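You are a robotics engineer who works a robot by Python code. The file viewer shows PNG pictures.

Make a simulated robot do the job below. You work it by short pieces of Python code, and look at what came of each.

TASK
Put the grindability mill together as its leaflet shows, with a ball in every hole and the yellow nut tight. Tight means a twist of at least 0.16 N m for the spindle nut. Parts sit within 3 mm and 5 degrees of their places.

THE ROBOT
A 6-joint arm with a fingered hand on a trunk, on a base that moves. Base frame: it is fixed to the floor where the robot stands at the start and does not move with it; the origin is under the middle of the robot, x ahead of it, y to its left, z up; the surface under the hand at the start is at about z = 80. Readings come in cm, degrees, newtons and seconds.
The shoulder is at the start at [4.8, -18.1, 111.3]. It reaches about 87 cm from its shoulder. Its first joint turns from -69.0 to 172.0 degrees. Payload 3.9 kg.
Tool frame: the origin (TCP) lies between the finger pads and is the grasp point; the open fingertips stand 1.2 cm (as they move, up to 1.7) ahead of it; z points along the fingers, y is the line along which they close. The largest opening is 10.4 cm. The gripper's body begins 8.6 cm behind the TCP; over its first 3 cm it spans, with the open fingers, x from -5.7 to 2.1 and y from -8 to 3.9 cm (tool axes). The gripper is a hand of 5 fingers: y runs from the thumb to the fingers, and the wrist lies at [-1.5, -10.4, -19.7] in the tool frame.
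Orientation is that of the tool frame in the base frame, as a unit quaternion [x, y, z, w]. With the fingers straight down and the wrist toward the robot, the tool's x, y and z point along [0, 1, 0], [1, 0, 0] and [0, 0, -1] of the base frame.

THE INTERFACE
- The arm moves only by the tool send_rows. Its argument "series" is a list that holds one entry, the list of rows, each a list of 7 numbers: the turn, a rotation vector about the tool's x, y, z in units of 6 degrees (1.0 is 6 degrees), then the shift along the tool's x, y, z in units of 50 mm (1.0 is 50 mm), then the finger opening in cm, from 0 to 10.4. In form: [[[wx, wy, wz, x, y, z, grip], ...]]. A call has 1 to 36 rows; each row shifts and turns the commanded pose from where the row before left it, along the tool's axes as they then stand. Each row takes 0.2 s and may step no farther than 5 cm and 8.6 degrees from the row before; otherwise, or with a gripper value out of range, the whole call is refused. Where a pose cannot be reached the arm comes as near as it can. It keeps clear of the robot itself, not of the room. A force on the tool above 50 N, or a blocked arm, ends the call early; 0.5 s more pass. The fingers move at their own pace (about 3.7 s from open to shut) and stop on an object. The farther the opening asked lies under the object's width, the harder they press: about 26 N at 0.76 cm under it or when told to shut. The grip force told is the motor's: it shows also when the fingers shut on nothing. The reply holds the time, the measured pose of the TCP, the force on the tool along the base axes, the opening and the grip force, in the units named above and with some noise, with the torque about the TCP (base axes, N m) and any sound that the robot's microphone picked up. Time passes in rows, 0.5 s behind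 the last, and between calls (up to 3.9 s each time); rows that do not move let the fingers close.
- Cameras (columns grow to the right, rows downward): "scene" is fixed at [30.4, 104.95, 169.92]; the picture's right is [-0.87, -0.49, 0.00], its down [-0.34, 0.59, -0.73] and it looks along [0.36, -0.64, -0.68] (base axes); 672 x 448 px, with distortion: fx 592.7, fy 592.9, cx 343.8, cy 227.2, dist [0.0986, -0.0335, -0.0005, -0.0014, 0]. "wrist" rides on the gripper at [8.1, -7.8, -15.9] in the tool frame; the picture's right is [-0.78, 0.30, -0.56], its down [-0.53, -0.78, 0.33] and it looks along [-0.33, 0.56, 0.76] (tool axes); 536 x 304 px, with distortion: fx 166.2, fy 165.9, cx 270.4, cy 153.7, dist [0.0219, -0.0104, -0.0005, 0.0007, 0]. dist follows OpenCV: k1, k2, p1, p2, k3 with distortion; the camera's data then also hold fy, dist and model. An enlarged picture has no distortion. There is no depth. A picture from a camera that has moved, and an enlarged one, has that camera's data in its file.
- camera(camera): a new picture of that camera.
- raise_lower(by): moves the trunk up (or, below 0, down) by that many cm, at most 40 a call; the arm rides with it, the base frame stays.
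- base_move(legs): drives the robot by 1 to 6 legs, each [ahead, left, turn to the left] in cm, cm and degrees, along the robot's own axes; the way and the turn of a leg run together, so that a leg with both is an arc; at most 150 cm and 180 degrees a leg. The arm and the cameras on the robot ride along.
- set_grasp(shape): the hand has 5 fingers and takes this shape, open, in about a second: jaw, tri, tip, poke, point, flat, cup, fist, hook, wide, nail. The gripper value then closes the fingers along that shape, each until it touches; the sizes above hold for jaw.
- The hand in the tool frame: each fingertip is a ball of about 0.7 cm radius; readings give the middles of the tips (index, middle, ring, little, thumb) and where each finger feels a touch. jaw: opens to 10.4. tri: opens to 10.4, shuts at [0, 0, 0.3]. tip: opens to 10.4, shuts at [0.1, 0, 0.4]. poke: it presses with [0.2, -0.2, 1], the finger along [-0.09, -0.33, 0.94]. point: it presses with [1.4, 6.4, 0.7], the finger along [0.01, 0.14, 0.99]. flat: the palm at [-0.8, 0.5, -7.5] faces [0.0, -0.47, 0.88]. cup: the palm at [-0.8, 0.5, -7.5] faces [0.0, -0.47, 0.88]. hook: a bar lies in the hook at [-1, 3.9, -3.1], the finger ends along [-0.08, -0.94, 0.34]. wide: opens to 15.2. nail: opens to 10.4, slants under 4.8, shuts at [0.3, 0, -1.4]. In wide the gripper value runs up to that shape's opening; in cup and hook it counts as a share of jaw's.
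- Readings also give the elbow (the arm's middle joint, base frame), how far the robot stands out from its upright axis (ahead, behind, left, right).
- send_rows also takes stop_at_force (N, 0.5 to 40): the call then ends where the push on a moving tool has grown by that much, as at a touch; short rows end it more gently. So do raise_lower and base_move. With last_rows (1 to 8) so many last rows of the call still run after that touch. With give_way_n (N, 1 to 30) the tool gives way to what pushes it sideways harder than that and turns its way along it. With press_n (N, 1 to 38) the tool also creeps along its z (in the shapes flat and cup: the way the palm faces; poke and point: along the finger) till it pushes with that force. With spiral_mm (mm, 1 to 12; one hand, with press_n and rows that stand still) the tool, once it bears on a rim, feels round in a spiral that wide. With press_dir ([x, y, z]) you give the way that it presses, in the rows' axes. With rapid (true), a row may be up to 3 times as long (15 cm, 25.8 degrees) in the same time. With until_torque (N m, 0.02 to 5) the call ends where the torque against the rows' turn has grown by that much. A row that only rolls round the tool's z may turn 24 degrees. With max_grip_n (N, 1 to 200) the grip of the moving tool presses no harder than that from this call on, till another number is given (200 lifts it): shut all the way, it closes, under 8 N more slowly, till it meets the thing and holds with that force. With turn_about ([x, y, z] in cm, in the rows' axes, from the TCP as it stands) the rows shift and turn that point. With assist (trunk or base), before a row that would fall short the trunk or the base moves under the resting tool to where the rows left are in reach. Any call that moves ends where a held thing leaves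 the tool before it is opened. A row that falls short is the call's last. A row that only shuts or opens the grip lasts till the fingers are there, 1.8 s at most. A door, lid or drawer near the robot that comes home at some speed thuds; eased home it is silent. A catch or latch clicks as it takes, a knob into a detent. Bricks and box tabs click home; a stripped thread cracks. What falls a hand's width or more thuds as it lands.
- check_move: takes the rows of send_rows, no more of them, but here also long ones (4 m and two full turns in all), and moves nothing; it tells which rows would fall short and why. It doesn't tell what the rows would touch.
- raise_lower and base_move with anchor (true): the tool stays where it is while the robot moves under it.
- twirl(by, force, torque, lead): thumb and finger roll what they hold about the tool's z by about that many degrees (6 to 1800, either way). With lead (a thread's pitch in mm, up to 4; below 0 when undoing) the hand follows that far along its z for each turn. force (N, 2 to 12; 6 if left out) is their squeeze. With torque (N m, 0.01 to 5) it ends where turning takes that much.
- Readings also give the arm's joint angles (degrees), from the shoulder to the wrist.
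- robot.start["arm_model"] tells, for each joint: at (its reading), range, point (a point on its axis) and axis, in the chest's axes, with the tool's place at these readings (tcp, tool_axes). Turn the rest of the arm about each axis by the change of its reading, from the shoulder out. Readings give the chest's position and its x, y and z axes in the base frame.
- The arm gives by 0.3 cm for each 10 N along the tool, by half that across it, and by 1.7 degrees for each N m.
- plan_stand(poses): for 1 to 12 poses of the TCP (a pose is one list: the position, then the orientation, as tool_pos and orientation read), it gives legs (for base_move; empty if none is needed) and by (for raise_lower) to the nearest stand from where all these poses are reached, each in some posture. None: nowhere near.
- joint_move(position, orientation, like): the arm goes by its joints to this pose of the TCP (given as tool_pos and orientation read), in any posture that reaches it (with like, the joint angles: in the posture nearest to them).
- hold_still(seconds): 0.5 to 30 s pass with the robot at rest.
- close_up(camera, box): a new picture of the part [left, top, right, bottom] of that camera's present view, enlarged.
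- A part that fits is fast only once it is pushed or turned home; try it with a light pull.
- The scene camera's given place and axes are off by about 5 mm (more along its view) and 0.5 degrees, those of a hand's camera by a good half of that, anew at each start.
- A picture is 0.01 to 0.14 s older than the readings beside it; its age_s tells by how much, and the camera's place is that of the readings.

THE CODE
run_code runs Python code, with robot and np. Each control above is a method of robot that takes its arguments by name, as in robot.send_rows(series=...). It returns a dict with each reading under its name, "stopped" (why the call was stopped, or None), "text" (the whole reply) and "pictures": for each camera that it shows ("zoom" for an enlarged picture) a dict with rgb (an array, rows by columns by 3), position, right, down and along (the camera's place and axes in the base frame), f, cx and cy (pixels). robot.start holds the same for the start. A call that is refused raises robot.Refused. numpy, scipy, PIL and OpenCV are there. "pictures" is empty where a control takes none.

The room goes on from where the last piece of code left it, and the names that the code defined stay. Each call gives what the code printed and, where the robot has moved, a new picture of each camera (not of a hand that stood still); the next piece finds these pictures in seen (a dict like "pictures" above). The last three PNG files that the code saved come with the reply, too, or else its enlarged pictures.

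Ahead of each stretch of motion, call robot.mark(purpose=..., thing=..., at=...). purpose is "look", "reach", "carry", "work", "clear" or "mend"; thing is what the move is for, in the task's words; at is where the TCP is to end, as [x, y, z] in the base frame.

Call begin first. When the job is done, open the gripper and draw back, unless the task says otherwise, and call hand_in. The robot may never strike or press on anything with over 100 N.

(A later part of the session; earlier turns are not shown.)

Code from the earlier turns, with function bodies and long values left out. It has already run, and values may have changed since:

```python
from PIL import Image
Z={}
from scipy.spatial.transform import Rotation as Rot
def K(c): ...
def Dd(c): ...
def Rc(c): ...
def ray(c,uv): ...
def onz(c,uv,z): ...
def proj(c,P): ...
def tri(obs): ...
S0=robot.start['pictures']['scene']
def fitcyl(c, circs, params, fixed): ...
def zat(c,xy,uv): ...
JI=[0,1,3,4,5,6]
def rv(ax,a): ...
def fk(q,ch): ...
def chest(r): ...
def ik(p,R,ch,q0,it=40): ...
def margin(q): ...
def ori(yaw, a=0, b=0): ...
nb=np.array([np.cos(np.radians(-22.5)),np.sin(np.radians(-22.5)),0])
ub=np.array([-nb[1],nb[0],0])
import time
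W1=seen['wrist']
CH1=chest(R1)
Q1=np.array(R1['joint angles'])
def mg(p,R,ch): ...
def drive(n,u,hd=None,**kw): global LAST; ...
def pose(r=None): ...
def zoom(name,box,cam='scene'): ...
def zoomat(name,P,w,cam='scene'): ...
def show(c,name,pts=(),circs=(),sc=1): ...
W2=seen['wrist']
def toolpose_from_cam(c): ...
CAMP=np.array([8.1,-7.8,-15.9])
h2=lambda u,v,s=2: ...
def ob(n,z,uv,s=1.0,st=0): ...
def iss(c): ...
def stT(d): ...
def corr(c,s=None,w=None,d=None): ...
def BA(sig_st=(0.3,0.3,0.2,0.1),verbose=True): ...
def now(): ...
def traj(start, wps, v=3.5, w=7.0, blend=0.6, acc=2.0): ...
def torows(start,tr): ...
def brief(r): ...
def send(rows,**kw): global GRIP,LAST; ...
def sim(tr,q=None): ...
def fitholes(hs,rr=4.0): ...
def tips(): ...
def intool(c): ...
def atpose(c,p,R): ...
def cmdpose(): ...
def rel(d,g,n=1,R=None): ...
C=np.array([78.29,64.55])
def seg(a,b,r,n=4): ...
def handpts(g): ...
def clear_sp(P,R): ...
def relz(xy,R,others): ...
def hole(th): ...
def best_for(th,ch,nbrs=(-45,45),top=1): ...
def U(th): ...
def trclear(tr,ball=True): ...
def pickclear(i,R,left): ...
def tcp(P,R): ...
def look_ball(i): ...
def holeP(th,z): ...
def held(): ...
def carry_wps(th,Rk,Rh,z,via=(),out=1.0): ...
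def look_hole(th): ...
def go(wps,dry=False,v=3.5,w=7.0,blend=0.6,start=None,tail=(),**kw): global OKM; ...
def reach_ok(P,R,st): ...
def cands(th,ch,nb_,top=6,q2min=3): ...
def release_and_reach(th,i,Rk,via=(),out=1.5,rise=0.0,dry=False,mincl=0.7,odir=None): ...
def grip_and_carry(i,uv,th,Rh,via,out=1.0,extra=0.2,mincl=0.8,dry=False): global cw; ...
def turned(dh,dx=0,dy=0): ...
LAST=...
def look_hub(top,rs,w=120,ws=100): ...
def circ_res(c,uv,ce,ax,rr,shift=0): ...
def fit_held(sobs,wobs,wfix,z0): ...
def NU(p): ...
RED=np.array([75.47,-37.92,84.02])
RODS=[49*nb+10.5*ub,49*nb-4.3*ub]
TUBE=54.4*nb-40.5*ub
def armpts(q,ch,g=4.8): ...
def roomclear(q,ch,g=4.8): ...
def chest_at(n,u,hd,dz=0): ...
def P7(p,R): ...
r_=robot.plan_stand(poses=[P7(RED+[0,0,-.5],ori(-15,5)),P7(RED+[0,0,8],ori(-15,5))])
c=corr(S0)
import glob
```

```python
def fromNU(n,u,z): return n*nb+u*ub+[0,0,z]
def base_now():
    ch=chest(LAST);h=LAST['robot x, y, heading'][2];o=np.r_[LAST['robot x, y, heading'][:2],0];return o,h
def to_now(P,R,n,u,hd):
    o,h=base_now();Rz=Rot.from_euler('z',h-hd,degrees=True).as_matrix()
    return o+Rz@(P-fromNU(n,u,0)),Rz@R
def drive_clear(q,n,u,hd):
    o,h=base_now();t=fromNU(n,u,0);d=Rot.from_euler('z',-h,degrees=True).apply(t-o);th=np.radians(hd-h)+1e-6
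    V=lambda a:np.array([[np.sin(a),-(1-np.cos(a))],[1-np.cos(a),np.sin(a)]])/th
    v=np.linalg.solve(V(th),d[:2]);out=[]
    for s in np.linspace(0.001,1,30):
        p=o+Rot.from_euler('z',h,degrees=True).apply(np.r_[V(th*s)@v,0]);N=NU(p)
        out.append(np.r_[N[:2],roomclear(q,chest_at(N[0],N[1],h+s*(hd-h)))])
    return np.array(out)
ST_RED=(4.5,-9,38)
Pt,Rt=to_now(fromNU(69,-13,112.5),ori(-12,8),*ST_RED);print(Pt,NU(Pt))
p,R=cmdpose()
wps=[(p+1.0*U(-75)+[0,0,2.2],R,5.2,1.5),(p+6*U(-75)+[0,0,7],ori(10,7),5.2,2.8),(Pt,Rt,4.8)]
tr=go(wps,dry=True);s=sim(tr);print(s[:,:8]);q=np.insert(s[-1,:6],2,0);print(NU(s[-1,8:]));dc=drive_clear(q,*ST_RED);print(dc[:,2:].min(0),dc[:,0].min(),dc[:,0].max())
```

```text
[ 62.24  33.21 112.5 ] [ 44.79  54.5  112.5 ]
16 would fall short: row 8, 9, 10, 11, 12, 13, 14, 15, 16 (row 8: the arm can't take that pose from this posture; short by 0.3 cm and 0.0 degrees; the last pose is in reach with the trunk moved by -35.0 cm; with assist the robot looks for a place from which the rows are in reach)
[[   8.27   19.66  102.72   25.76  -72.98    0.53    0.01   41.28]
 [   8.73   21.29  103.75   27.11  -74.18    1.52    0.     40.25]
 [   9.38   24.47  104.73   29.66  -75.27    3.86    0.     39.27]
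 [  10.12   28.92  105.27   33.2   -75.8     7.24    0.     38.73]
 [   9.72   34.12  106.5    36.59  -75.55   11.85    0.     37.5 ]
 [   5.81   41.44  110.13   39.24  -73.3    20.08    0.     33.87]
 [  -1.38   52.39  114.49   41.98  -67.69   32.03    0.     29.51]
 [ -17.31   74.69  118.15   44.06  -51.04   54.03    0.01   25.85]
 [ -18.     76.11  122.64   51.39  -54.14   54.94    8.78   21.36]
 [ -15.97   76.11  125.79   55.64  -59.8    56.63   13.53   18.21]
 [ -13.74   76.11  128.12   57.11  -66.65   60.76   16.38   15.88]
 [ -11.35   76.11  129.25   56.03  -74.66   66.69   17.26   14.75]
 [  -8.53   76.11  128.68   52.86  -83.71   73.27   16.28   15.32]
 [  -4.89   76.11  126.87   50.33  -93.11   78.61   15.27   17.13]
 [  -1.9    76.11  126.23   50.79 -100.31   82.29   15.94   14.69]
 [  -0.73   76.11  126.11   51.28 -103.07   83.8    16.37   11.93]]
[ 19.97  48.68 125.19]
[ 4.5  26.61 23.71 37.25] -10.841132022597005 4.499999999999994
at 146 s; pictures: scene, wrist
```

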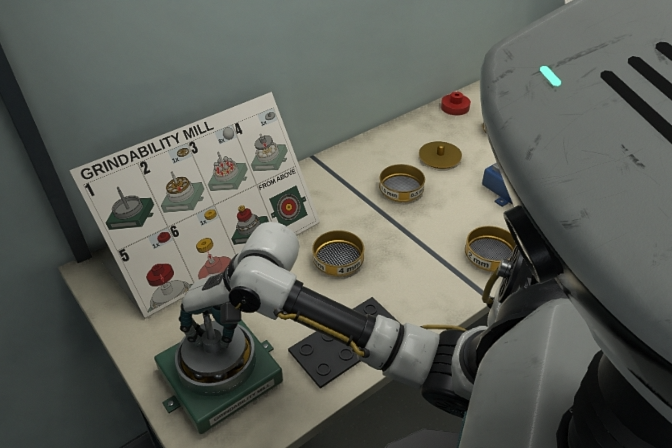

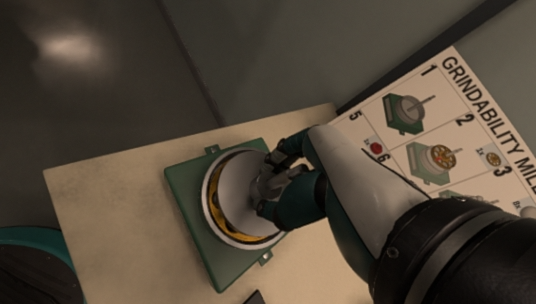

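```python
def simch(tr,ch,q):
    out=[]
    for p,R,g in tr:
        q,e=ik(p,R,ch,q);out.append(np.r_[q[JI],e,margin(q),roomclear(q,ch)])
    return np.array(out)
res=[];Rr=ori(-15,8);Pr=RED+[0,0,-.45]
t0=time.time()
for ST in [(5,-12,36),(5.5,-14,34)]:
  chR=chest_at(*ST)
  for n in (66,72,76):
    for u in (-6,0,6,12):
      for y in (0,15):
        P=fromNU(n,u,113.5);R_=ori(y,8);q,e=ik(P,R_,chR,Q1,60)
        if e>.1 or margin(q)<8:continue
        dc=drive_clear(q,*ST)
        s=simch(traj((P,R_),[(Pr+[0,0,7]-2*nb,Rr,4.8),(Pr,Rr,4.8)]),chR,q)
        res.append(np.r_[ST,n,u,y,q[JI],dc[:,2].min(),s[:,8].min(),s[:,6].max(),s[:,2].min()])
np.set_printoptions(precision=1);print(np.array(res));np.set_printoptions(precision=2);print(time.time()-t0)
```

```text
[[   5.   -12.    36.    66.     6.     0.    21.2   47.7  116.6   31.5  -99.4   51.4    5.9    9.     0.    44. ]
 [   5.   -12.    36.    66.     6.    15.    16.3   59.3  115.9   47.9  -85.9   44.3    9.4    9.     0.    44. ]
 [   5.   -12.    36.    66.    12.     0.    34.1   27.9  105.7   13.1 -104.5   37.6    2.4    4.4    0.    44. ]
 [   5.   -12.    36.    66.    12.    15.    32.4   35.1  106.3   29.   -99.3   29.9    2.8    7.2    0.    44. ]
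 [   5.   -12.    36.    72.     6.     0.    27.8   47.   103.    31.4  -94.2   42.5    5.     9.     0.    44. ]
 [   5.   -12.    36.    72.     6.    15.    26.1   53.4  101.5   45.9  -86.7   31.1    6.9    9.     0.    44. ]
 [   5.   -12.    36.    72.    12.     0.    39.5   31.5   92.7   16.3  -96.9   33.4    2.2    4.5    0.    44. ]
 [   5.   -12.    36.    72.    12.    15.    38.9   36.6   92.1   30.3  -93.4   22.4    2.9    6.7    0.    44. ]
 [   5.   -12.    36.    76.     0.     0.    14.9   67.9  101.1   49.2  -77.7   48.2   12.7    9.     0.    44. ]
 [   5.   -12.    36.    76.     0.    15.    13.1   73.1   97.6   63.2  -69.2   31.8   15.     9.     0.    44. ]
 [   5.   -12.    36.    76.     6.     0.    33.9   45.2   92.5   29.9  -91.1   35.4    4.6    9.     0.    44. ]
 [   5.   -12.    36.    76.     6.    15.    33.7   49.7   90.3   43.3  -86.6   22.1    5.9    9.     0.    44. ]
 [   5.   -12.    36.    76.    12.     0.    44.6   32.4   82.1   16.7  -91.7   29.     3.1    4.7    0.    44. ]
 [   5.   -12.    36.    76.    12.    15.    45.    36.4   80.6   29.6  -89.5   16.     4.     6.5    0.    44. ]
 [   5.5  -14.    34.    66.     0.     0.    10.9   62.7  122.    42.2  -89.4   61.4   10.     9.     0.    40.7]
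 [   5.5  -14.    34.    66.     6.     0.    29.7   32.9  111.9   19.3 -105.1   40.6    3.9    9.     0.    40.7]
 [   5.5  -14.    34.    66.     6.    15.    27.3   41.5  112.    35.9  -97.6   33.7    4.9    9.     0.    40.7]
 [   5.5  -14.    34.    66.    12.     0.    38.8   19.2  100.7    5.2 -103.9   32.3    3.     3.8    0.    40.7]
 [   5.5  -14.    34.    66.    12.    15.    37.9   25.3  101.6   20.5 -101.2   23.9    2.7    5.2    0.    40.7]
 [   5.5  -14.    34.    72.     0.     0.    20.9   55.4  108.1   39.4  -89.8   47.5    8.5    9.     0.    40.7]
 [   5.5  -14.    34.    72.     0.    15.    18.2   62.9  106.    53.9  -79.8   35.3   11.2    9.     0.    40.7]
 [   5.5  -14.    34.    72.     6.     0.    35.1   35.6   98.8   21.7  -97.9   35.5    3.3    9.     0.    40.7]
 [   5.5  -14.    34.    72.     6.    15.    34.2   41.3   97.8   36.1  -93.1   24.8    4.2    9.     0.    40.7]
 [   5.5  -14.    34.    72.    12.     0.    44.2   23.8   87.9    9.4  -96.4   29.6    2.8    3.9    0.    40.7]
 [   5.5  -14.    34.    72.    12.    15.    44.    28.4   87.6   23.1  -94.3   18.3    2.9    5.5    0.    40.7]
 [   5.5  -14.    34.    76.     0.     0.    28.2   51.2   97.6   36.7  -89.1   38.5    6.8    9.     0.    40.7]
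 [   5.5  -14.    34.    76.     0.    15.    27.8   55.9   94.9   50.1  -83.5   24.6    8.4    9.     0.    40.7]
 [   5.5  -14.    34.    76.     6.     0.    40.3   35.9   88.4   21.7  -93.2   30.4    3.5    9.     0.    40.7]
 [   5.5  -14.    34.    76.     6.    15.    40.5   40.2   86.7   34.9  -90.2   17.7    4.4    9.     0.    40.7]
 [   5.5  -14.    34.    76.    12.     0.    49.1   25.5   77.3   10.6  -90.8   26.3    3.7    4.6    0.    40.7]
 [   5.5  -14.    34.    76.    12.    15.    49.7   29.2   76.1   23.3  -89.4   13.2    4.2    6.     0.    40.7]]
3.9353702068328857
at 146 s; pictures: none, as the robot has not moved
```

```python
ST_RED=(5.3,-11,37);TRV=(fromNU(71,7.5,113.5),ori(16,8))
Pt,Rt=to_now(*TRV,*ST_RED);print(Pt,NU(Pt))
p,R=cmdpose()
wps=[(p+0.8*U(-75)+[0,0,2.2],R,5.2,1.5),(p+5*U(-75)+[0,0,8],ori(12,7),5.2,2.8),(Pt,Rt,4.8)]
tr=go(wps,dry=True);s=sim(tr);print(s[:,:8]);q=np.insert(s[-1,:6],2,0);dc=drive_clear(q,*ST_RED);print(dc[:,2:].min(0),dc[:,0].min(),dc[:,0].max())
if OKM and dc[:,2].min()>5:
    robot.mark(purpose='clear',thing='grey grinding ring',at=Pt.round(1).tolist())
    send(rel([0,0,-0.1],5.2)+rel([0,0,0],5.2))
    go(wps)
    show(corr(zoomat('sm',np.r_[C,89],120)),'c',[],[(np.r_[C,90.6],1.56),(np.r_[C,88.32],5.16)],sc=2)
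    dc=drive_clear(np.array(LAST['joint angles']),*ST_RED);print(dc[:,2:].min(0))
```

```text
[ 81.31  47.21 113.5 ] [ 57.05  74.73 113.5 ]
12 every row is in reach
[[  8.27  19.59 102.75  25.69 -73.01   0.52   0.01  41.25]
 [  8.72  21.03 103.88  26.89 -74.33   1.48   0.    40.12]
 [  9.47  23.96 105.21  29.43 -75.88   3.54   0.    38.79]
 [ 10.45  28.16 106.27  33.16 -77.13   6.43   0.    37.73]
 [ 11.45  32.68 107.11  36.87 -78.     9.82   0.    36.89]
 [ 12.24  37.36 108.06  39.49 -78.63  14.57   0.    35.94]
 [ 13.08  42.27 108.83  41.66 -79.19  20.03   0.    35.17]
 [ 14.19  47.07 109.06  43.84 -79.78  25.09   0.    34.94]
 [ 15.7   51.47 108.7   45.95 -80.56  29.49   0.    34.44]
 [ 17.8   55.15 107.73  47.74 -81.8   33.03   0.    33.2 ]
 [ 20.12  57.36 106.45  48.74 -83.38  35.14   0.    31.62]
 [ 21.17  58.07 105.85  49.02 -84.13  35.82   0.01  30.87]]
[ 8.09 21.22 13.8  34.22] -10.612797846671794 5.3000000000000105
clock: 147.9; tool_pos: [78.16, 64.65, 90.04]; wrist_force: [-0.9, -0.9, -0.4]; ft_torque: [0.02, 0.0, -0.01]; finger_gap: 5.23; grasp_force: 0.0; joint angles: [7.9, 18.9, 0.0, 103.1, 24.8, -72.9, 0.4]; joints allow a turn about the tool's z of: [130.0, -100.0] | tips [0.85, 3.28, 0.36] [-0.08, -3.31, 0.32] | stopped None
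clock: 150.7; tool_pos: [81.55, 47.17, 113.59]; wrist_force: [0.2, 0.5, 0.2]; ft_torque: [-0.02, 0.0, 0.01]; finger_gap: 4.78; grasp_force: 0.1; joint angles: [22.4, 57.3, 0.0, 106.2, 48.6, -85.8, 35.5]; joints allow a turn about the tool's z of: [50.0, -90.0] | tips [0.74, 3.12, 0.38] [-0.01, -3.17, 0.38] | stopped None
[ 7.79 21.31 14.08 34.31]
at 151 s; pictures: scene, wrist, c.png
```

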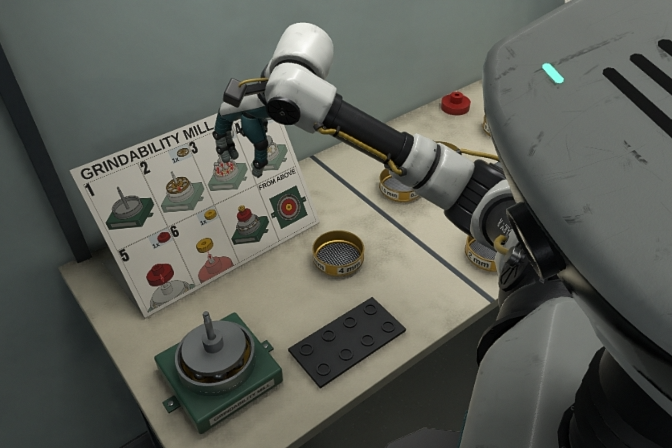

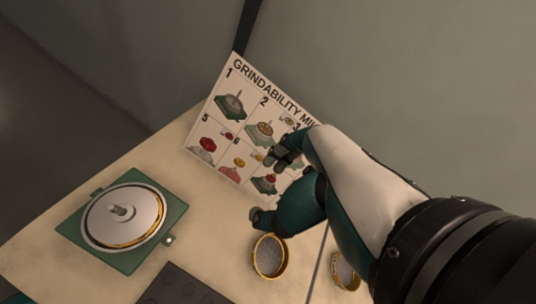

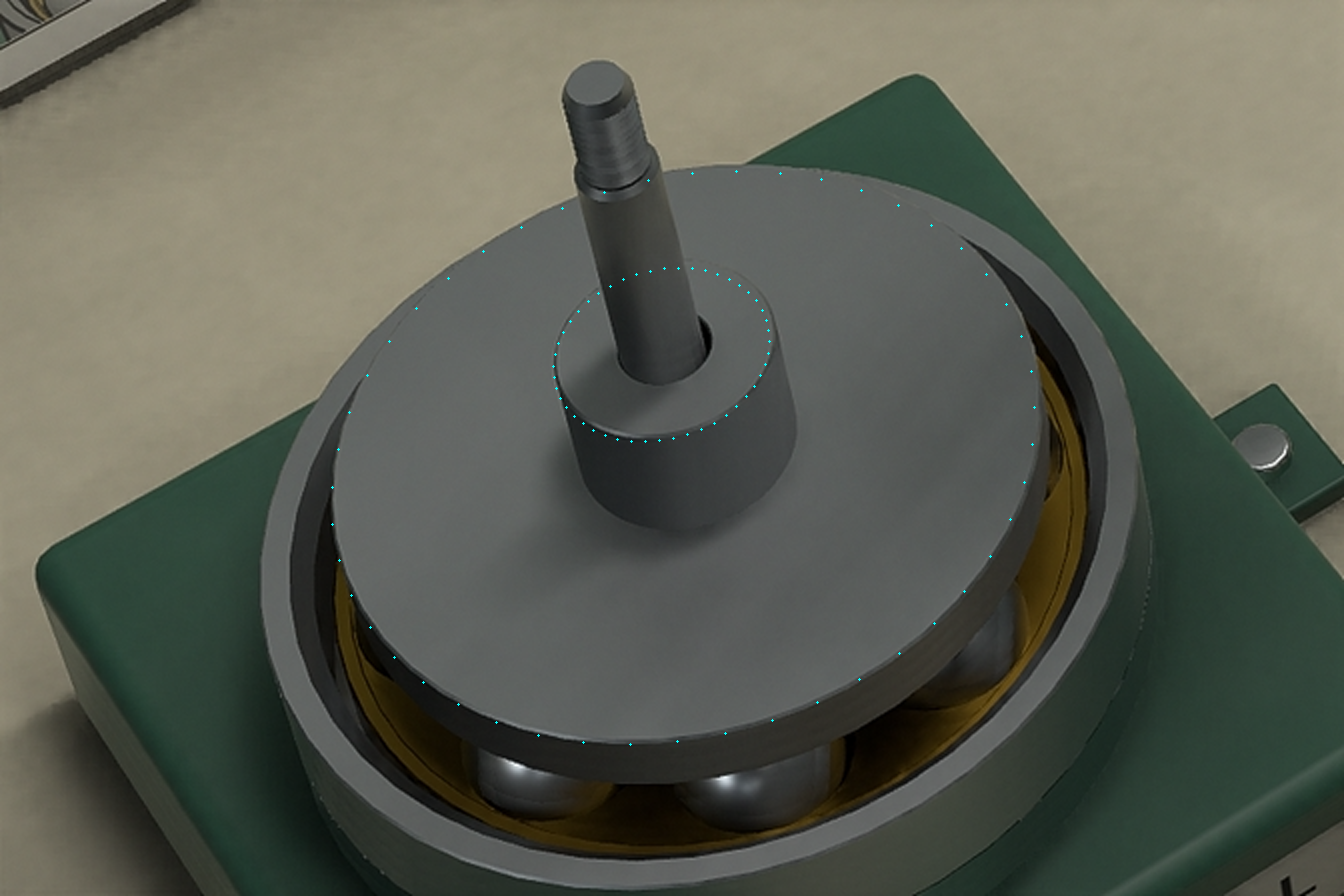

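```python
for c in (seen['wrist'],W1,W2):
    o=c['position'];res=[]
    for uv in [(250,0),(350,0),(450,0),(535,0),(535,100),(535,190)]:
        d=ray(c,uv);t=(90.7-o@nb)/(d@nb);res.append(NU(o+t*d)[1:].round())
    print(res)
```

```text
[array([ 99., 112.]), array([ 81., 124.]), array([ 69., 131.]), array([ 62., 138.]), array([ 47., 131.]), array([ 24., 124.])]
[array([ 10., 114.]), array([ -4., 126.]), array([-13., 133.]), array([-18., 139.]), array([-28., 135.]), array([-41., 132.])]
[array([ 80., 109.]), array([ 61., 125.]), array([ 50., 134.]), array([ 43., 141.]), array([ 30., 137.]), array([ 13., 132.])]
at 151 s; pictures: none, as the robot has not moved
```

```python
robot.mark(purpose='reach',thing='red weight',at=Pr.round(1).tolist())
r=drive(*ST_RED);brief(r);o,h=base_now();print(NU(o),h,NU(pose()[0]),roomclear(np.array(r['joint angles']),chest(r)))
p,R=cmdpose()
cw=atpose(zoomat('wh',RED,90,'wrist'),p,R);show(cw,'a',[RED],[(RED,1.65)],sc=2)
cs=corr(zoomat('sh',RED,110));show(cs,'b',[RED],[(RED,1.65)])
```

```text
clock: 159.0; tool_pos: [67.98, -16.61, 113.49]; wrist_force: [-0.1, -1.3, -0.2]; ft_torque: [-0.01, 0.0, -0.01]; finger_gap: 4.78; grasp_force: 0.2; joint angles: [22.4, 57.1, 0.0, 106.3, 48.5, -85.9, 35.5] | tips [0.74, 3.12, 0.38] [-0.01, -3.17, 0.38] | stopped None
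[ 4.16 -9.78  0.  ] 38.4 [ 69.16  10.67 113.49] [14.54 22.49 15.65 35.76]
at 159 s; pictures: scene, wrist, a.png, b.png
```

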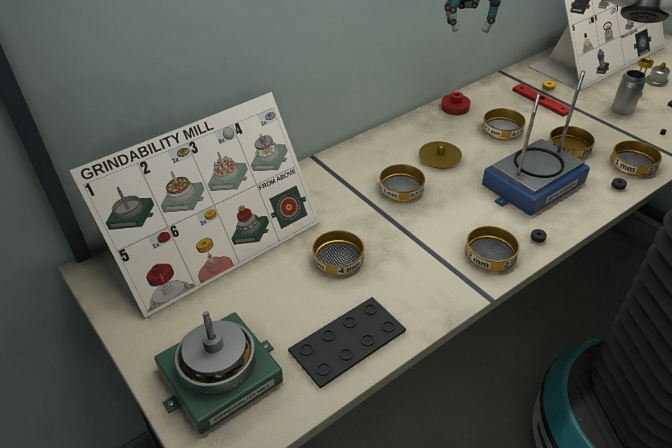

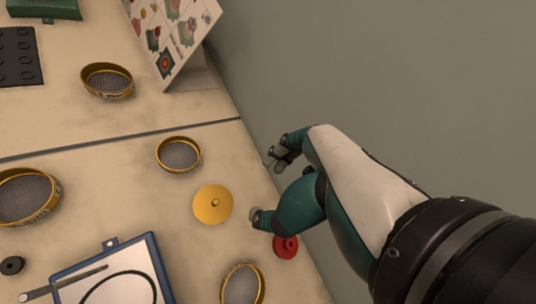

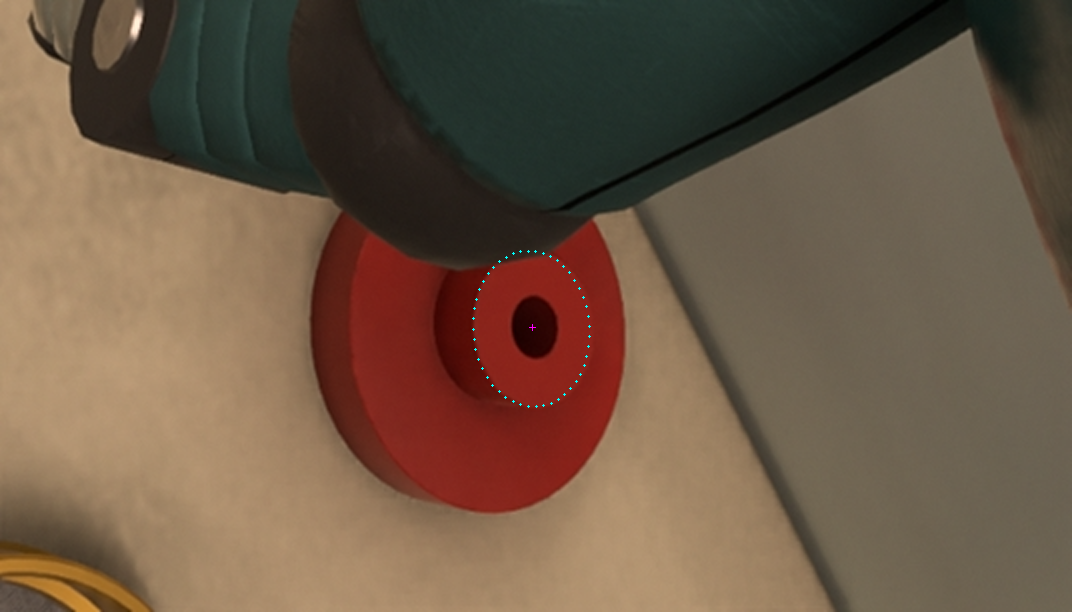

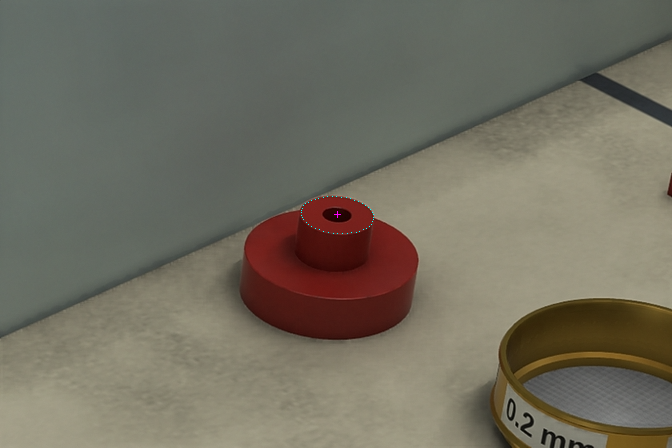

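```python
OFF=np.zeros(3);Rr=ori(-17,6);TIP3=np.array([-0.03,0.0,0.33])
Pr=np.r_[RED[:2]+[0.03,-0.02],83.4]-Rr@TIP3
wps=[(Pr+[0,0,8]-2.5*nb,Rr,4.8,3.3),(Pr+[0,0,4]-0.3*nb,Rr,4.8,2.2),(Pr+[0,0,2.0],Rr,4.8,1.3)]
tr=go(wps+[(Pr,Rr,4.8,1)],dry=True);s=simch(tr,chest(LAST),np.array(LAST['joint angles']));print(s)
if OKM and s[:,8].min()>5 and s[:,10].min()>1.2:
    go(wps);cw,cs=look_hub(RED,[(0,.66),(0,1.65),(-2,4.0)],ws=80)
```

```text
17 every row is in reach
[[ 20.51  58.18 105.15  48.59 -83.52  36.1    0.    31.48  14.91  22.27  14.89  35.57]
 [ 14.82  61.84 104.67  48.82 -77.95  40.02   0.    37.05  16.06  22.11  13.96  35.29]
 [  8.46  65.46 103.55  48.49 -71.74  44.64   0.    40.45  16.77  22.42  12.9   35.37]
 [  2.91  67.9  101.8   47.39 -66.37  48.97   0.    42.2   16.84  22.81  11.84  35.6 ]
 [ -1.23  68.67  99.35  45.45 -62.31  52.48   0.01  44.65  16.5   22.8   10.79  35.71]
 [ -3.45  67.67  96.28  42.91 -59.78  54.67   0.01  47.72  15.88  22.18   9.77  35.22]
 [ -4.11  65.41  92.47  39.99 -58.11  55.78   0.01  51.53  15.22  21.12   8.74  33.94]
 [ -3.61  62.58  88.07  37.05 -56.8   56.11   0.    55.93  14.66  19.99   7.46  32.53]
 [ -2.21  59.46  82.85  34.07 -55.37  55.94   0.    59.63  14.15  18.94   6.06  30.35]
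 [  0.22  56.25  76.92  31.33 -53.73  54.91   0.    61.27  13.6   18.16   4.73  28.52]
 [  4.28  52.76  70.26  29.23 -51.77  51.49   0.    63.23  12.73  17.85   3.58  27.58]
 [  9.22  49.46  63.    27.82 -49.24  46.56   0.    61.    11.52  18.21   2.59  27.25]
 [ 12.94  47.15  57.06  26.87 -46.73  42.92   0.    55.06  10.37  18.85   1.99  26.74]
 [ 15.22  45.59  52.91  26.16 -44.63  40.74   0.    50.91   9.54  19.38   1.79  26.4 ]
 [ 16.83  44.41  49.71  25.62 -42.84  39.24   0.    47.71   8.92  19.82   1.74  26.16]
 [ 18.1   43.52  47.12  25.22 -41.36  38.08   0.    45.12   8.43  20.21   1.74  26.  ]
 [ 18.58  43.19  46.13  25.08 -40.79  37.65   0.01  44.13   8.25  20.36   1.74  25.94]]
clock: 162.4; tool_pos: [75.79, -37.88, 85.65]; wrist_force: [-0.4, 0.5, -0.8]; ft_torque: [0.02, 0.02, -0.01]; finger_gap: 4.78; grasp_force: 0.1; joint angles: [15.0, 45.5, 0.0, 53.5, 25.7, -44.6, 41.2]; joints allow a turn about the tool's z of: [50.0, -30.0] | tips [0.74, 3.12, 0.38] [-0.01, -3.17, 0.38] | stopped None
cmd [ 75.55 -37.86  85.7 ] cam [ 75.89 -37.81  85.59] read [ 75.79 -37.88  85.65] [[0.74, 3.12, 0.38], [-0.83, 3.12, 0.37], [-2.56, -0.62, -5.52], [-3.71, -0.78, -6.22], [-0.01, -3.17, 0.38]]
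at 162 s; pictures: scene, wrist, a.png, b.png
```

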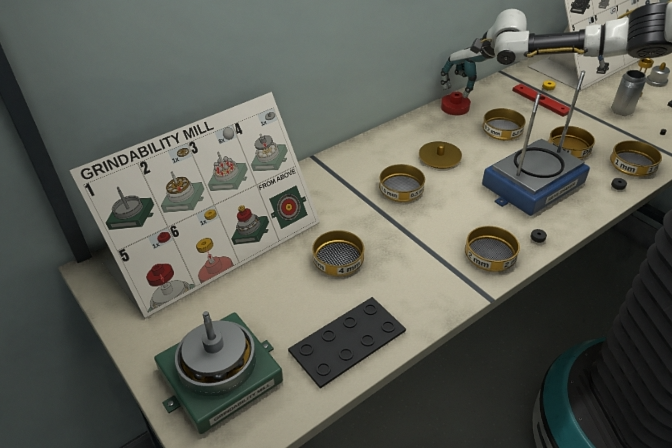

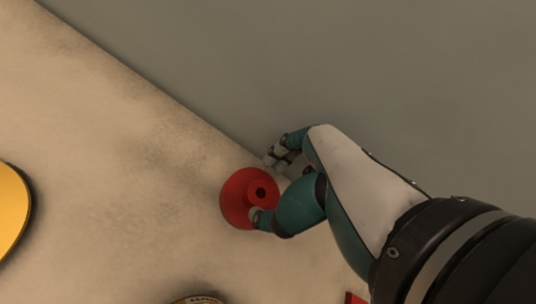

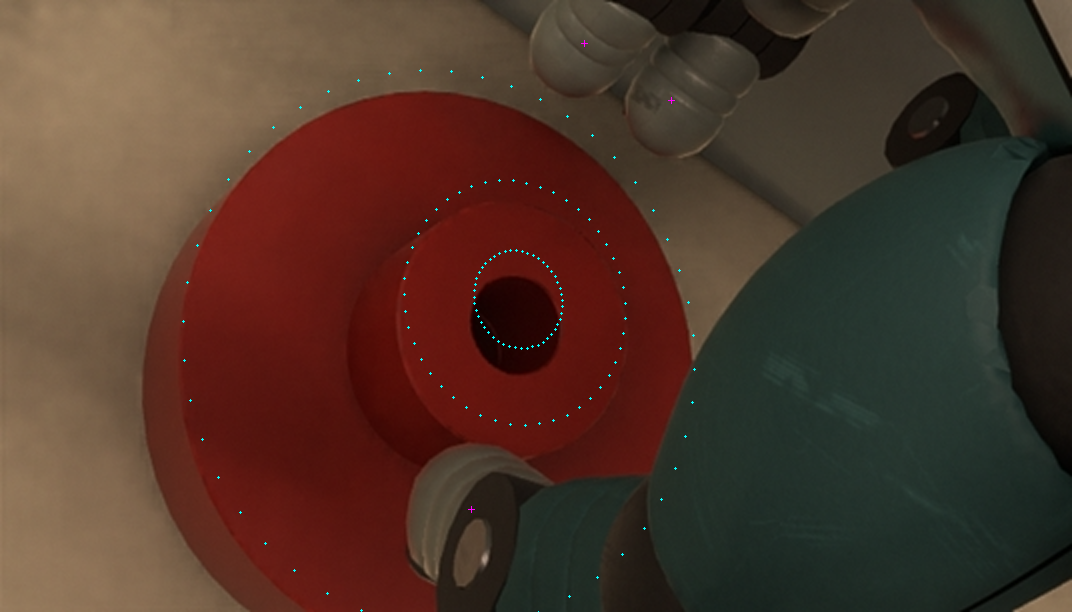

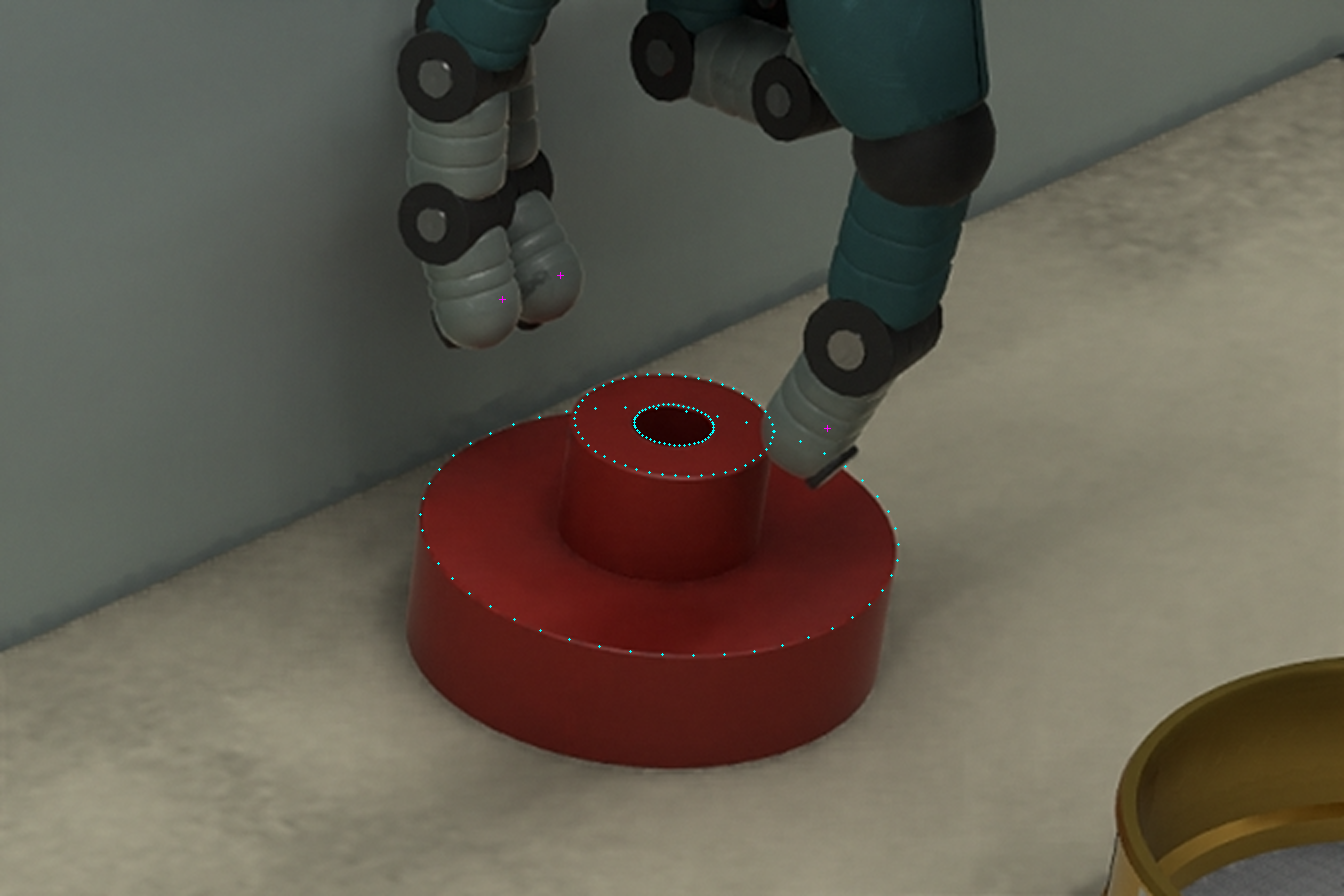

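```python
B=onz(cw,h2(516,325),84.05);print(B-RED)
TIP3=np.array([-0.03,0.1,0.33]);tgt=np.r_[B[:2],83.45]-Rr@TIP3
go([(tgt+[0,0,1],Rr,4.8,1.0),(tgt,Rr,4.8,0.8)],tail=rel([0,0,0],1.8,2),max_grip_n=30)
if 2.3<LAST['finger_gap']<3.3 and LAST['grasp_force']>15:
    robot.mark(purpose='carry',thing='red weight',at=[78.1,64.7,94.4])
    p,R=cmdpose()
    go([(p+[0,0,1.2],Rr,1.8,0.7),(p+[0,0,3.5]-0.5*nb,Rr,1.8,1.3)])
cw,cs=look_hub(RED+[0,0,3.3]-0.5*nb,[(0,.66),(0,1.65),(-2,4.0)],ws=80)
```

```text
[-0.37  0.02  0.03]
clock: 165.7; tool_pos: [75.2, -37.94, 83.71]; wrist_force: [0.5, 0.3, -2.3]; mean force: [0.5, -0.23, -0.75]; ft_torque: [0.01, -0.03, -0.02]; finger_gap: 2.32; grasp_force: 17.7; touch: [[0.64, 1.65, 0.47], [-0.62, 1.56, 0.67], -, -, [0.08, -1.57, 0.24]]; joint angles: [14.6, 44.2, 0.0, 51.4, 24.8, -42.0, 41.3]; joints allow a turn about the tool's z of: [40.0, -30.0] | tips [0.94, 2.02, 0.45] [-0.05, -2.1, 0.28] | stopped None
clock: 167.3; tool_pos: [74.61, -37.73, 87.34]; wrist_force: [-0.8, -0.2, -9.0]; ft_torque: [0.0, 0.05, 0.01]; finger_gap: 2.25; grasp_force: 15.5; touch: [[0.79, 1.61, 0.44], [-0.61, 1.48, 0.46], -, -, [-0.16, -1.56, 0.26]]; joint angles: [7.6, 49.0, 0.0, 63.8, 26.8, -48.2, 48.1]; joints allow a turn about the tool's z of: [60.0, -40.0] | tips [0.91, 2.02, 0.5] [-0.05, -2.1, 0.28] | stopped None
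cmd [ 74.61 -37.72  87.3 ] cam [ 74.52 -37.81  87.36] read [ 74.61 -37.73  87.34] [[0.91, 2.02, 0.5], [-0.93, 1.74, 0.38], [-2.52, -0.35, -6.46], [-3.65, -0.51, -7.12], [-0.05, -2.1, 0.28]]
at 167 s; pictures: scene, wrist, a.png, b.png
```

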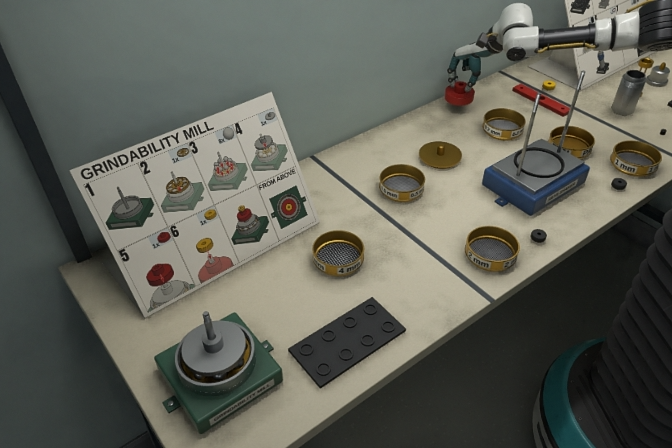

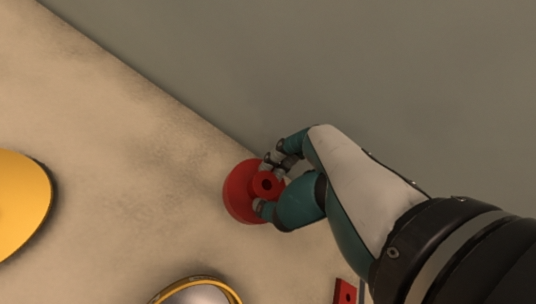

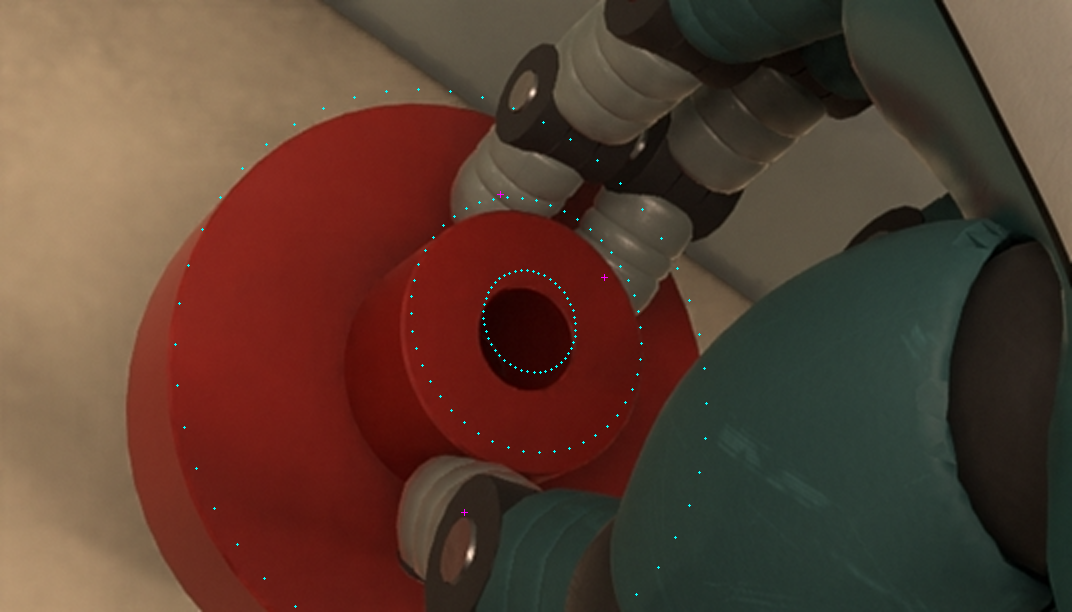

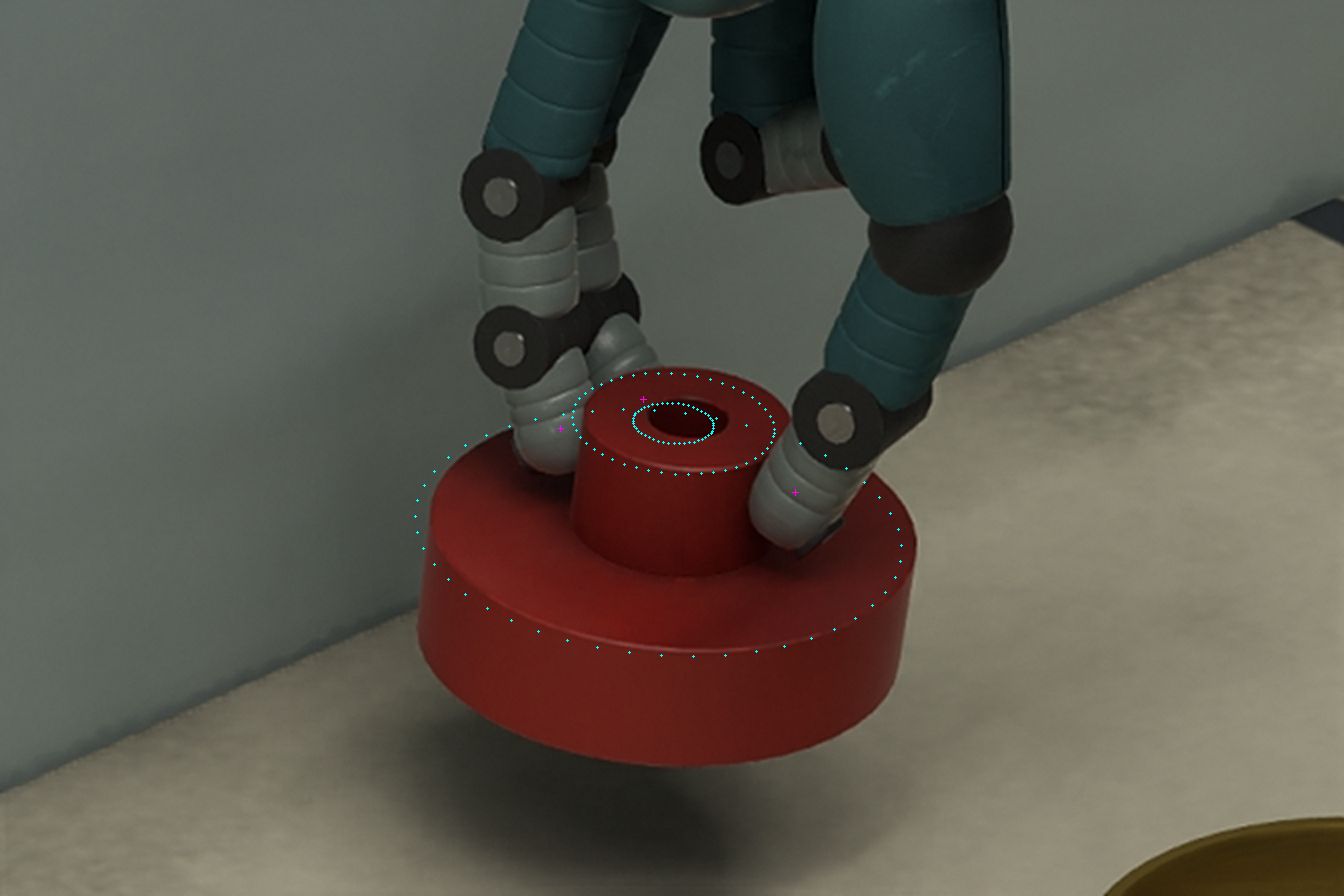

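```python
p,R=cmdpose();HT=R.T@(onz(cw,h2(525,338),p[2]+0.25)-p);print(HT)
ST_M=(-11,68,38.4)
for z in (106,109,112):
  for y in (10,18):
    wps=[(p+[0,0,5]-2*nb,ori(-14,6),1.4,2.2),(fromNU(68,9,z),ori(y,6),1.4,2.8)]
    tr=go(wps,dry=True,blend=0.8);s=simch(tr,chest(LAST),np.array(LAST['joint angles']));q=np.insert(s[-1,:6],2,0);dc=drive_clear(q,*ST_M)
    chM=chest_at(*ST_M);P0,R0,_,_=fk(q,chM)
    s2=simch(traj((P0,R0),[(np.r_[C,102],ori(y,6),1.4),(np.r_[C,94.5],ori(y,6),1.4)]),chM,q)
    print(z,y,s[:,8].min().round(1),dc[:,2].min().round(1),NU(P0),q,s2[-1,:8],s2[:,6].max().round(2))
```

```text
[ 0.2   0.03 -0.23]
14 every row is in reach
106 10 11.3 3.6 [ 52.5   86.65 106.2 ] [  9.02  54.64   0.   109.56  36.66 -79.33  45.51] [  5.68  32.01 104.07  16.2  -74.18  37.88   0.    39.93] 0.0
14 every row is in reach
106 18 11.6 4.8 [ 52.5   86.65 106.2 ] [  7.12  59.13   0.   108.77  44.34 -73.39  39.26] [  4.81  35.44 104.03  23.74 -71.    31.14   0.    39.97] 0.0
15 every row is in reach
109 10 11.6 4.3 [ 52.49  86.65 109.2 ] [ 11.6   57.39   0.   111.1   39.83 -82.31  46.54] [  5.66  32.01 104.1   16.19 -74.2   37.88   0.02  39.9 ] 0.02
15 every row is in reach
109 18 11.6 6.1 [ 52.49  86.65 109.2 ] [  9.33  62.38   0.   110.26  47.69 -75.69  40.65] [  4.79  35.44 104.05  23.74 -71.01  31.15   0.02  39.95] 0.02
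15 every row is in reach
112 10 11.6 5.0 [ 52.49  86.66 112.19] [ 15.22  59.11   0.   112.    42.53 -85.92  46.72] [  5.66  32.01 104.09  16.19 -74.19  37.88   0.01  39.91] 0.01
15 would fall short: row 9 (row 9: the arm can't take that pose from this posture; short by 1.6 cm and 2.0 degrees; another posture of the arm reaches the last pose; with assist the robot looks for a place from which the rows are in reach)
112 18 11.6 14.5 [ 52.48  86.66 112.18] [-16.17 101.06   0.   112.51  62.43 -43.6   63.76] [-62.54 124.14  96.57 -10.93 -18.4  155.37   0.     3.46] 0.02
at 167 s; pictures: scene, wrist
```

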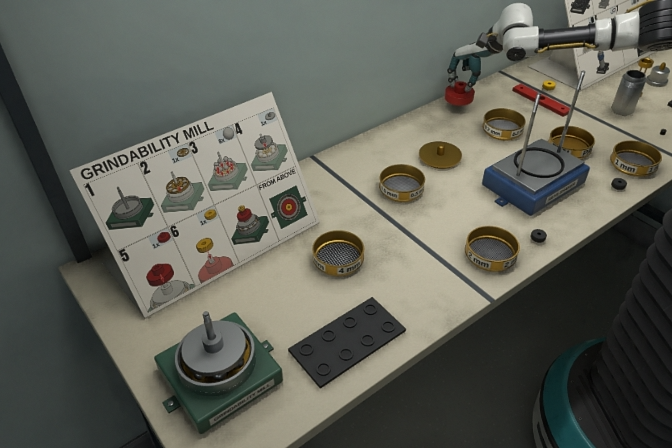

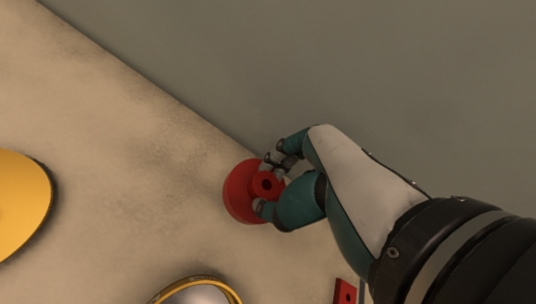

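```python
wps=[(p+[0,0,2]-0.7*nb,ori(-16,6),1.4,1.0),(p+[0,0,6]-2.5*nb+1.5*ub,ori(-12,6),1.4,2.2),(fromNU(70,11,109.5),ori(18,6),1.4,2.6)]
GRIP=1.4
tr=go(wps,dry=True,blend=0.8);s=simch(tr,chest(LAST),np.array(LAST['joint angles']));q=np.insert(s[-1,:6],2,0);dc=drive_clear(q,*ST_M);print(s[:,1].max(),s[:,8].min(),dc[:,2].min())
if OKM and dc[:,2].min()>4.5:
    go(wps,blend=0.8)
    p,R=cmdpose();top=p+R@HT
    show(atpose(zoomat('wh',top,120,'wrist'),p,R),'a',[],[(top,.66),(top,1.65),(top-[0,0,2],4)],sc=2)
    print(LAST['fingertips'],drive_clear(np.array(LAST['joint angles']),*ST_M)[:,2].min(),NU(p))
```

```text
17 every row is in reach
62.89940812533083 11.34018871308899 2.722990398573247
at 167 s; pictures: scene, wrist
```

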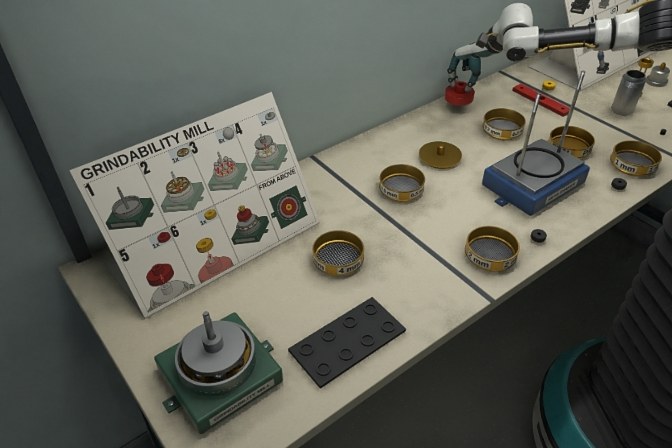

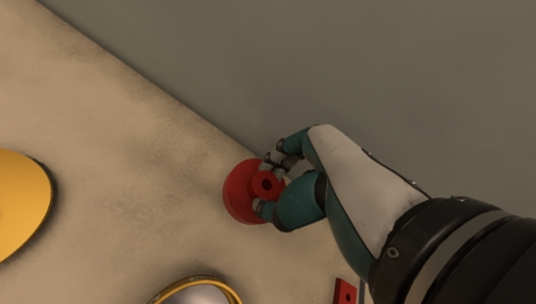

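```python
for n,u,z,y in [(69,10,112,18),(68,9.5,110,18),(69,9,110,18),(68,10,110,24)]:
    wps=[(p+[0,0,2]-0.7*nb,ori(-16,6),1.4,1.0),(p+[0,0,6]-2.5*nb+3.5*ub,ori(-12,6),1.4,2.2),(fromNU(n,u,z),ori(y,6),1.4,2.6)]
    tr=go(wps,dry=True,blend=0.8);s=simch(tr,chest(LAST),np.array(LAST['joint angles']));q=np.insert(s[-1,:6],2,0)
    print(n,u,z,y,s[:,1].max().round(),s[:,8].min().round(1),[(drive_clear(q,*S)[:,2].min().round(1),NU(fk(q,chest_at(*S))[0]).round()) for S in [(-11,68,38.4),(-11,80,27)]])
```

```text
17 every row is in reach
69 10 112 18 64.0 11.4 [(np.float64(4.6), array([ 53.,  88., 112.])), (np.float64(5.5), array([ 56.,  87., 112.]))]
17 every row is in reach
68 9.5 110 18 65.0 11.4 [(np.float64(5.3), array([ 52.,  87., 110.])), (np.float64(6.4), array([ 55.,  86., 110.]))]
16 every row is in reach
69 9 110 18 66.0 11.4 [(np.float64(5.9), array([ 53.,  87., 110.])), (np.float64(7.0), array([ 56.,  86., 110.]))]
17 every row is in reach
68 10 110 24 65.0 11.4 [(np.float64(5.4), array([ 52.,  88., 110.])), (np.float64(6.4), array([ 55.,  87., 110.]))]
at 167 s; pictures: scene, wrist
```

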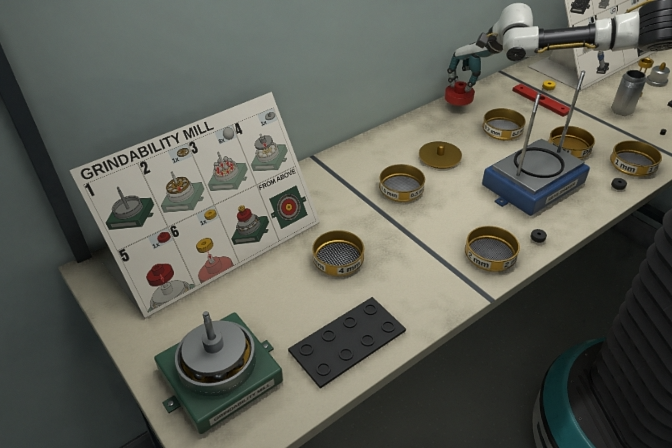

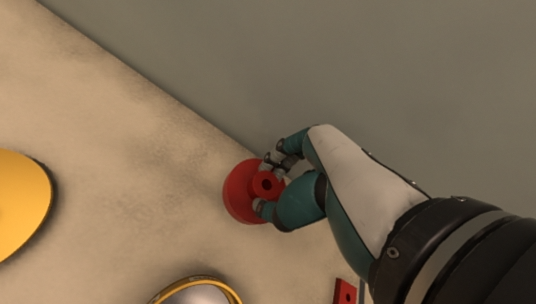

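```python
wps=[(p+[0,0,2]-0.7*nb,ori(-16,6),1.4,1.0),(p+[0,0,6]-2.5*nb+3.5*ub,ori(-12,6),1.4,2.2),(fromNU(68.7,9,110),ori(18,6),1.4,2.6)]
go(wps,blend=0.8)
p,R=cmdpose();top=p+R@HT
show(atpose(zoomat('wh',top,120,'wrist'),p,R),'a',[],[(top,.66),(top,1.65),(top-[0,0,2],4)],sc=2)
ST_M=(-12,68,38.4)
print(LAST['fingertips'],drive_clear(np.array(LAST['joint angles']),*ST_M)[:,2].min(),NU(p))
```

```text
clock: 171.7; tool_pos: [66.85, -17.81, 109.89]; wrist_force: [-0.3, 0.4, -9.3]; ft_torque: [0.0, -0.05, 0.0]; finger_gap: 1.96; grasp_force: 19.5; touch: [[0.75, 1.54, 0.41], [-0.5, 1.53, 0.71], -, -, [-0.08, -1.67, 0.28]]; joint angles: [11.4, 62.6, 0.0, 109.8, 48.3, -77.4, 40.3]; joints allow a turn about the tool's z of: [50.0, -90.0] | tips [0.94, 1.87, 0.54] [0.05, -2.25, 0.27] | stopped None
[[0.94, 1.87, 0.54], [-0.78, 1.79, 0.38], [-2.52, -0.35, -6.46], [-3.65, -0.51, -7.12], [0.05, -2.25, 0.27]] 6.312063408168976 [ 68.81   9.04 110.  ]
at 172 s; pictures: scene, wrist, a.png
```

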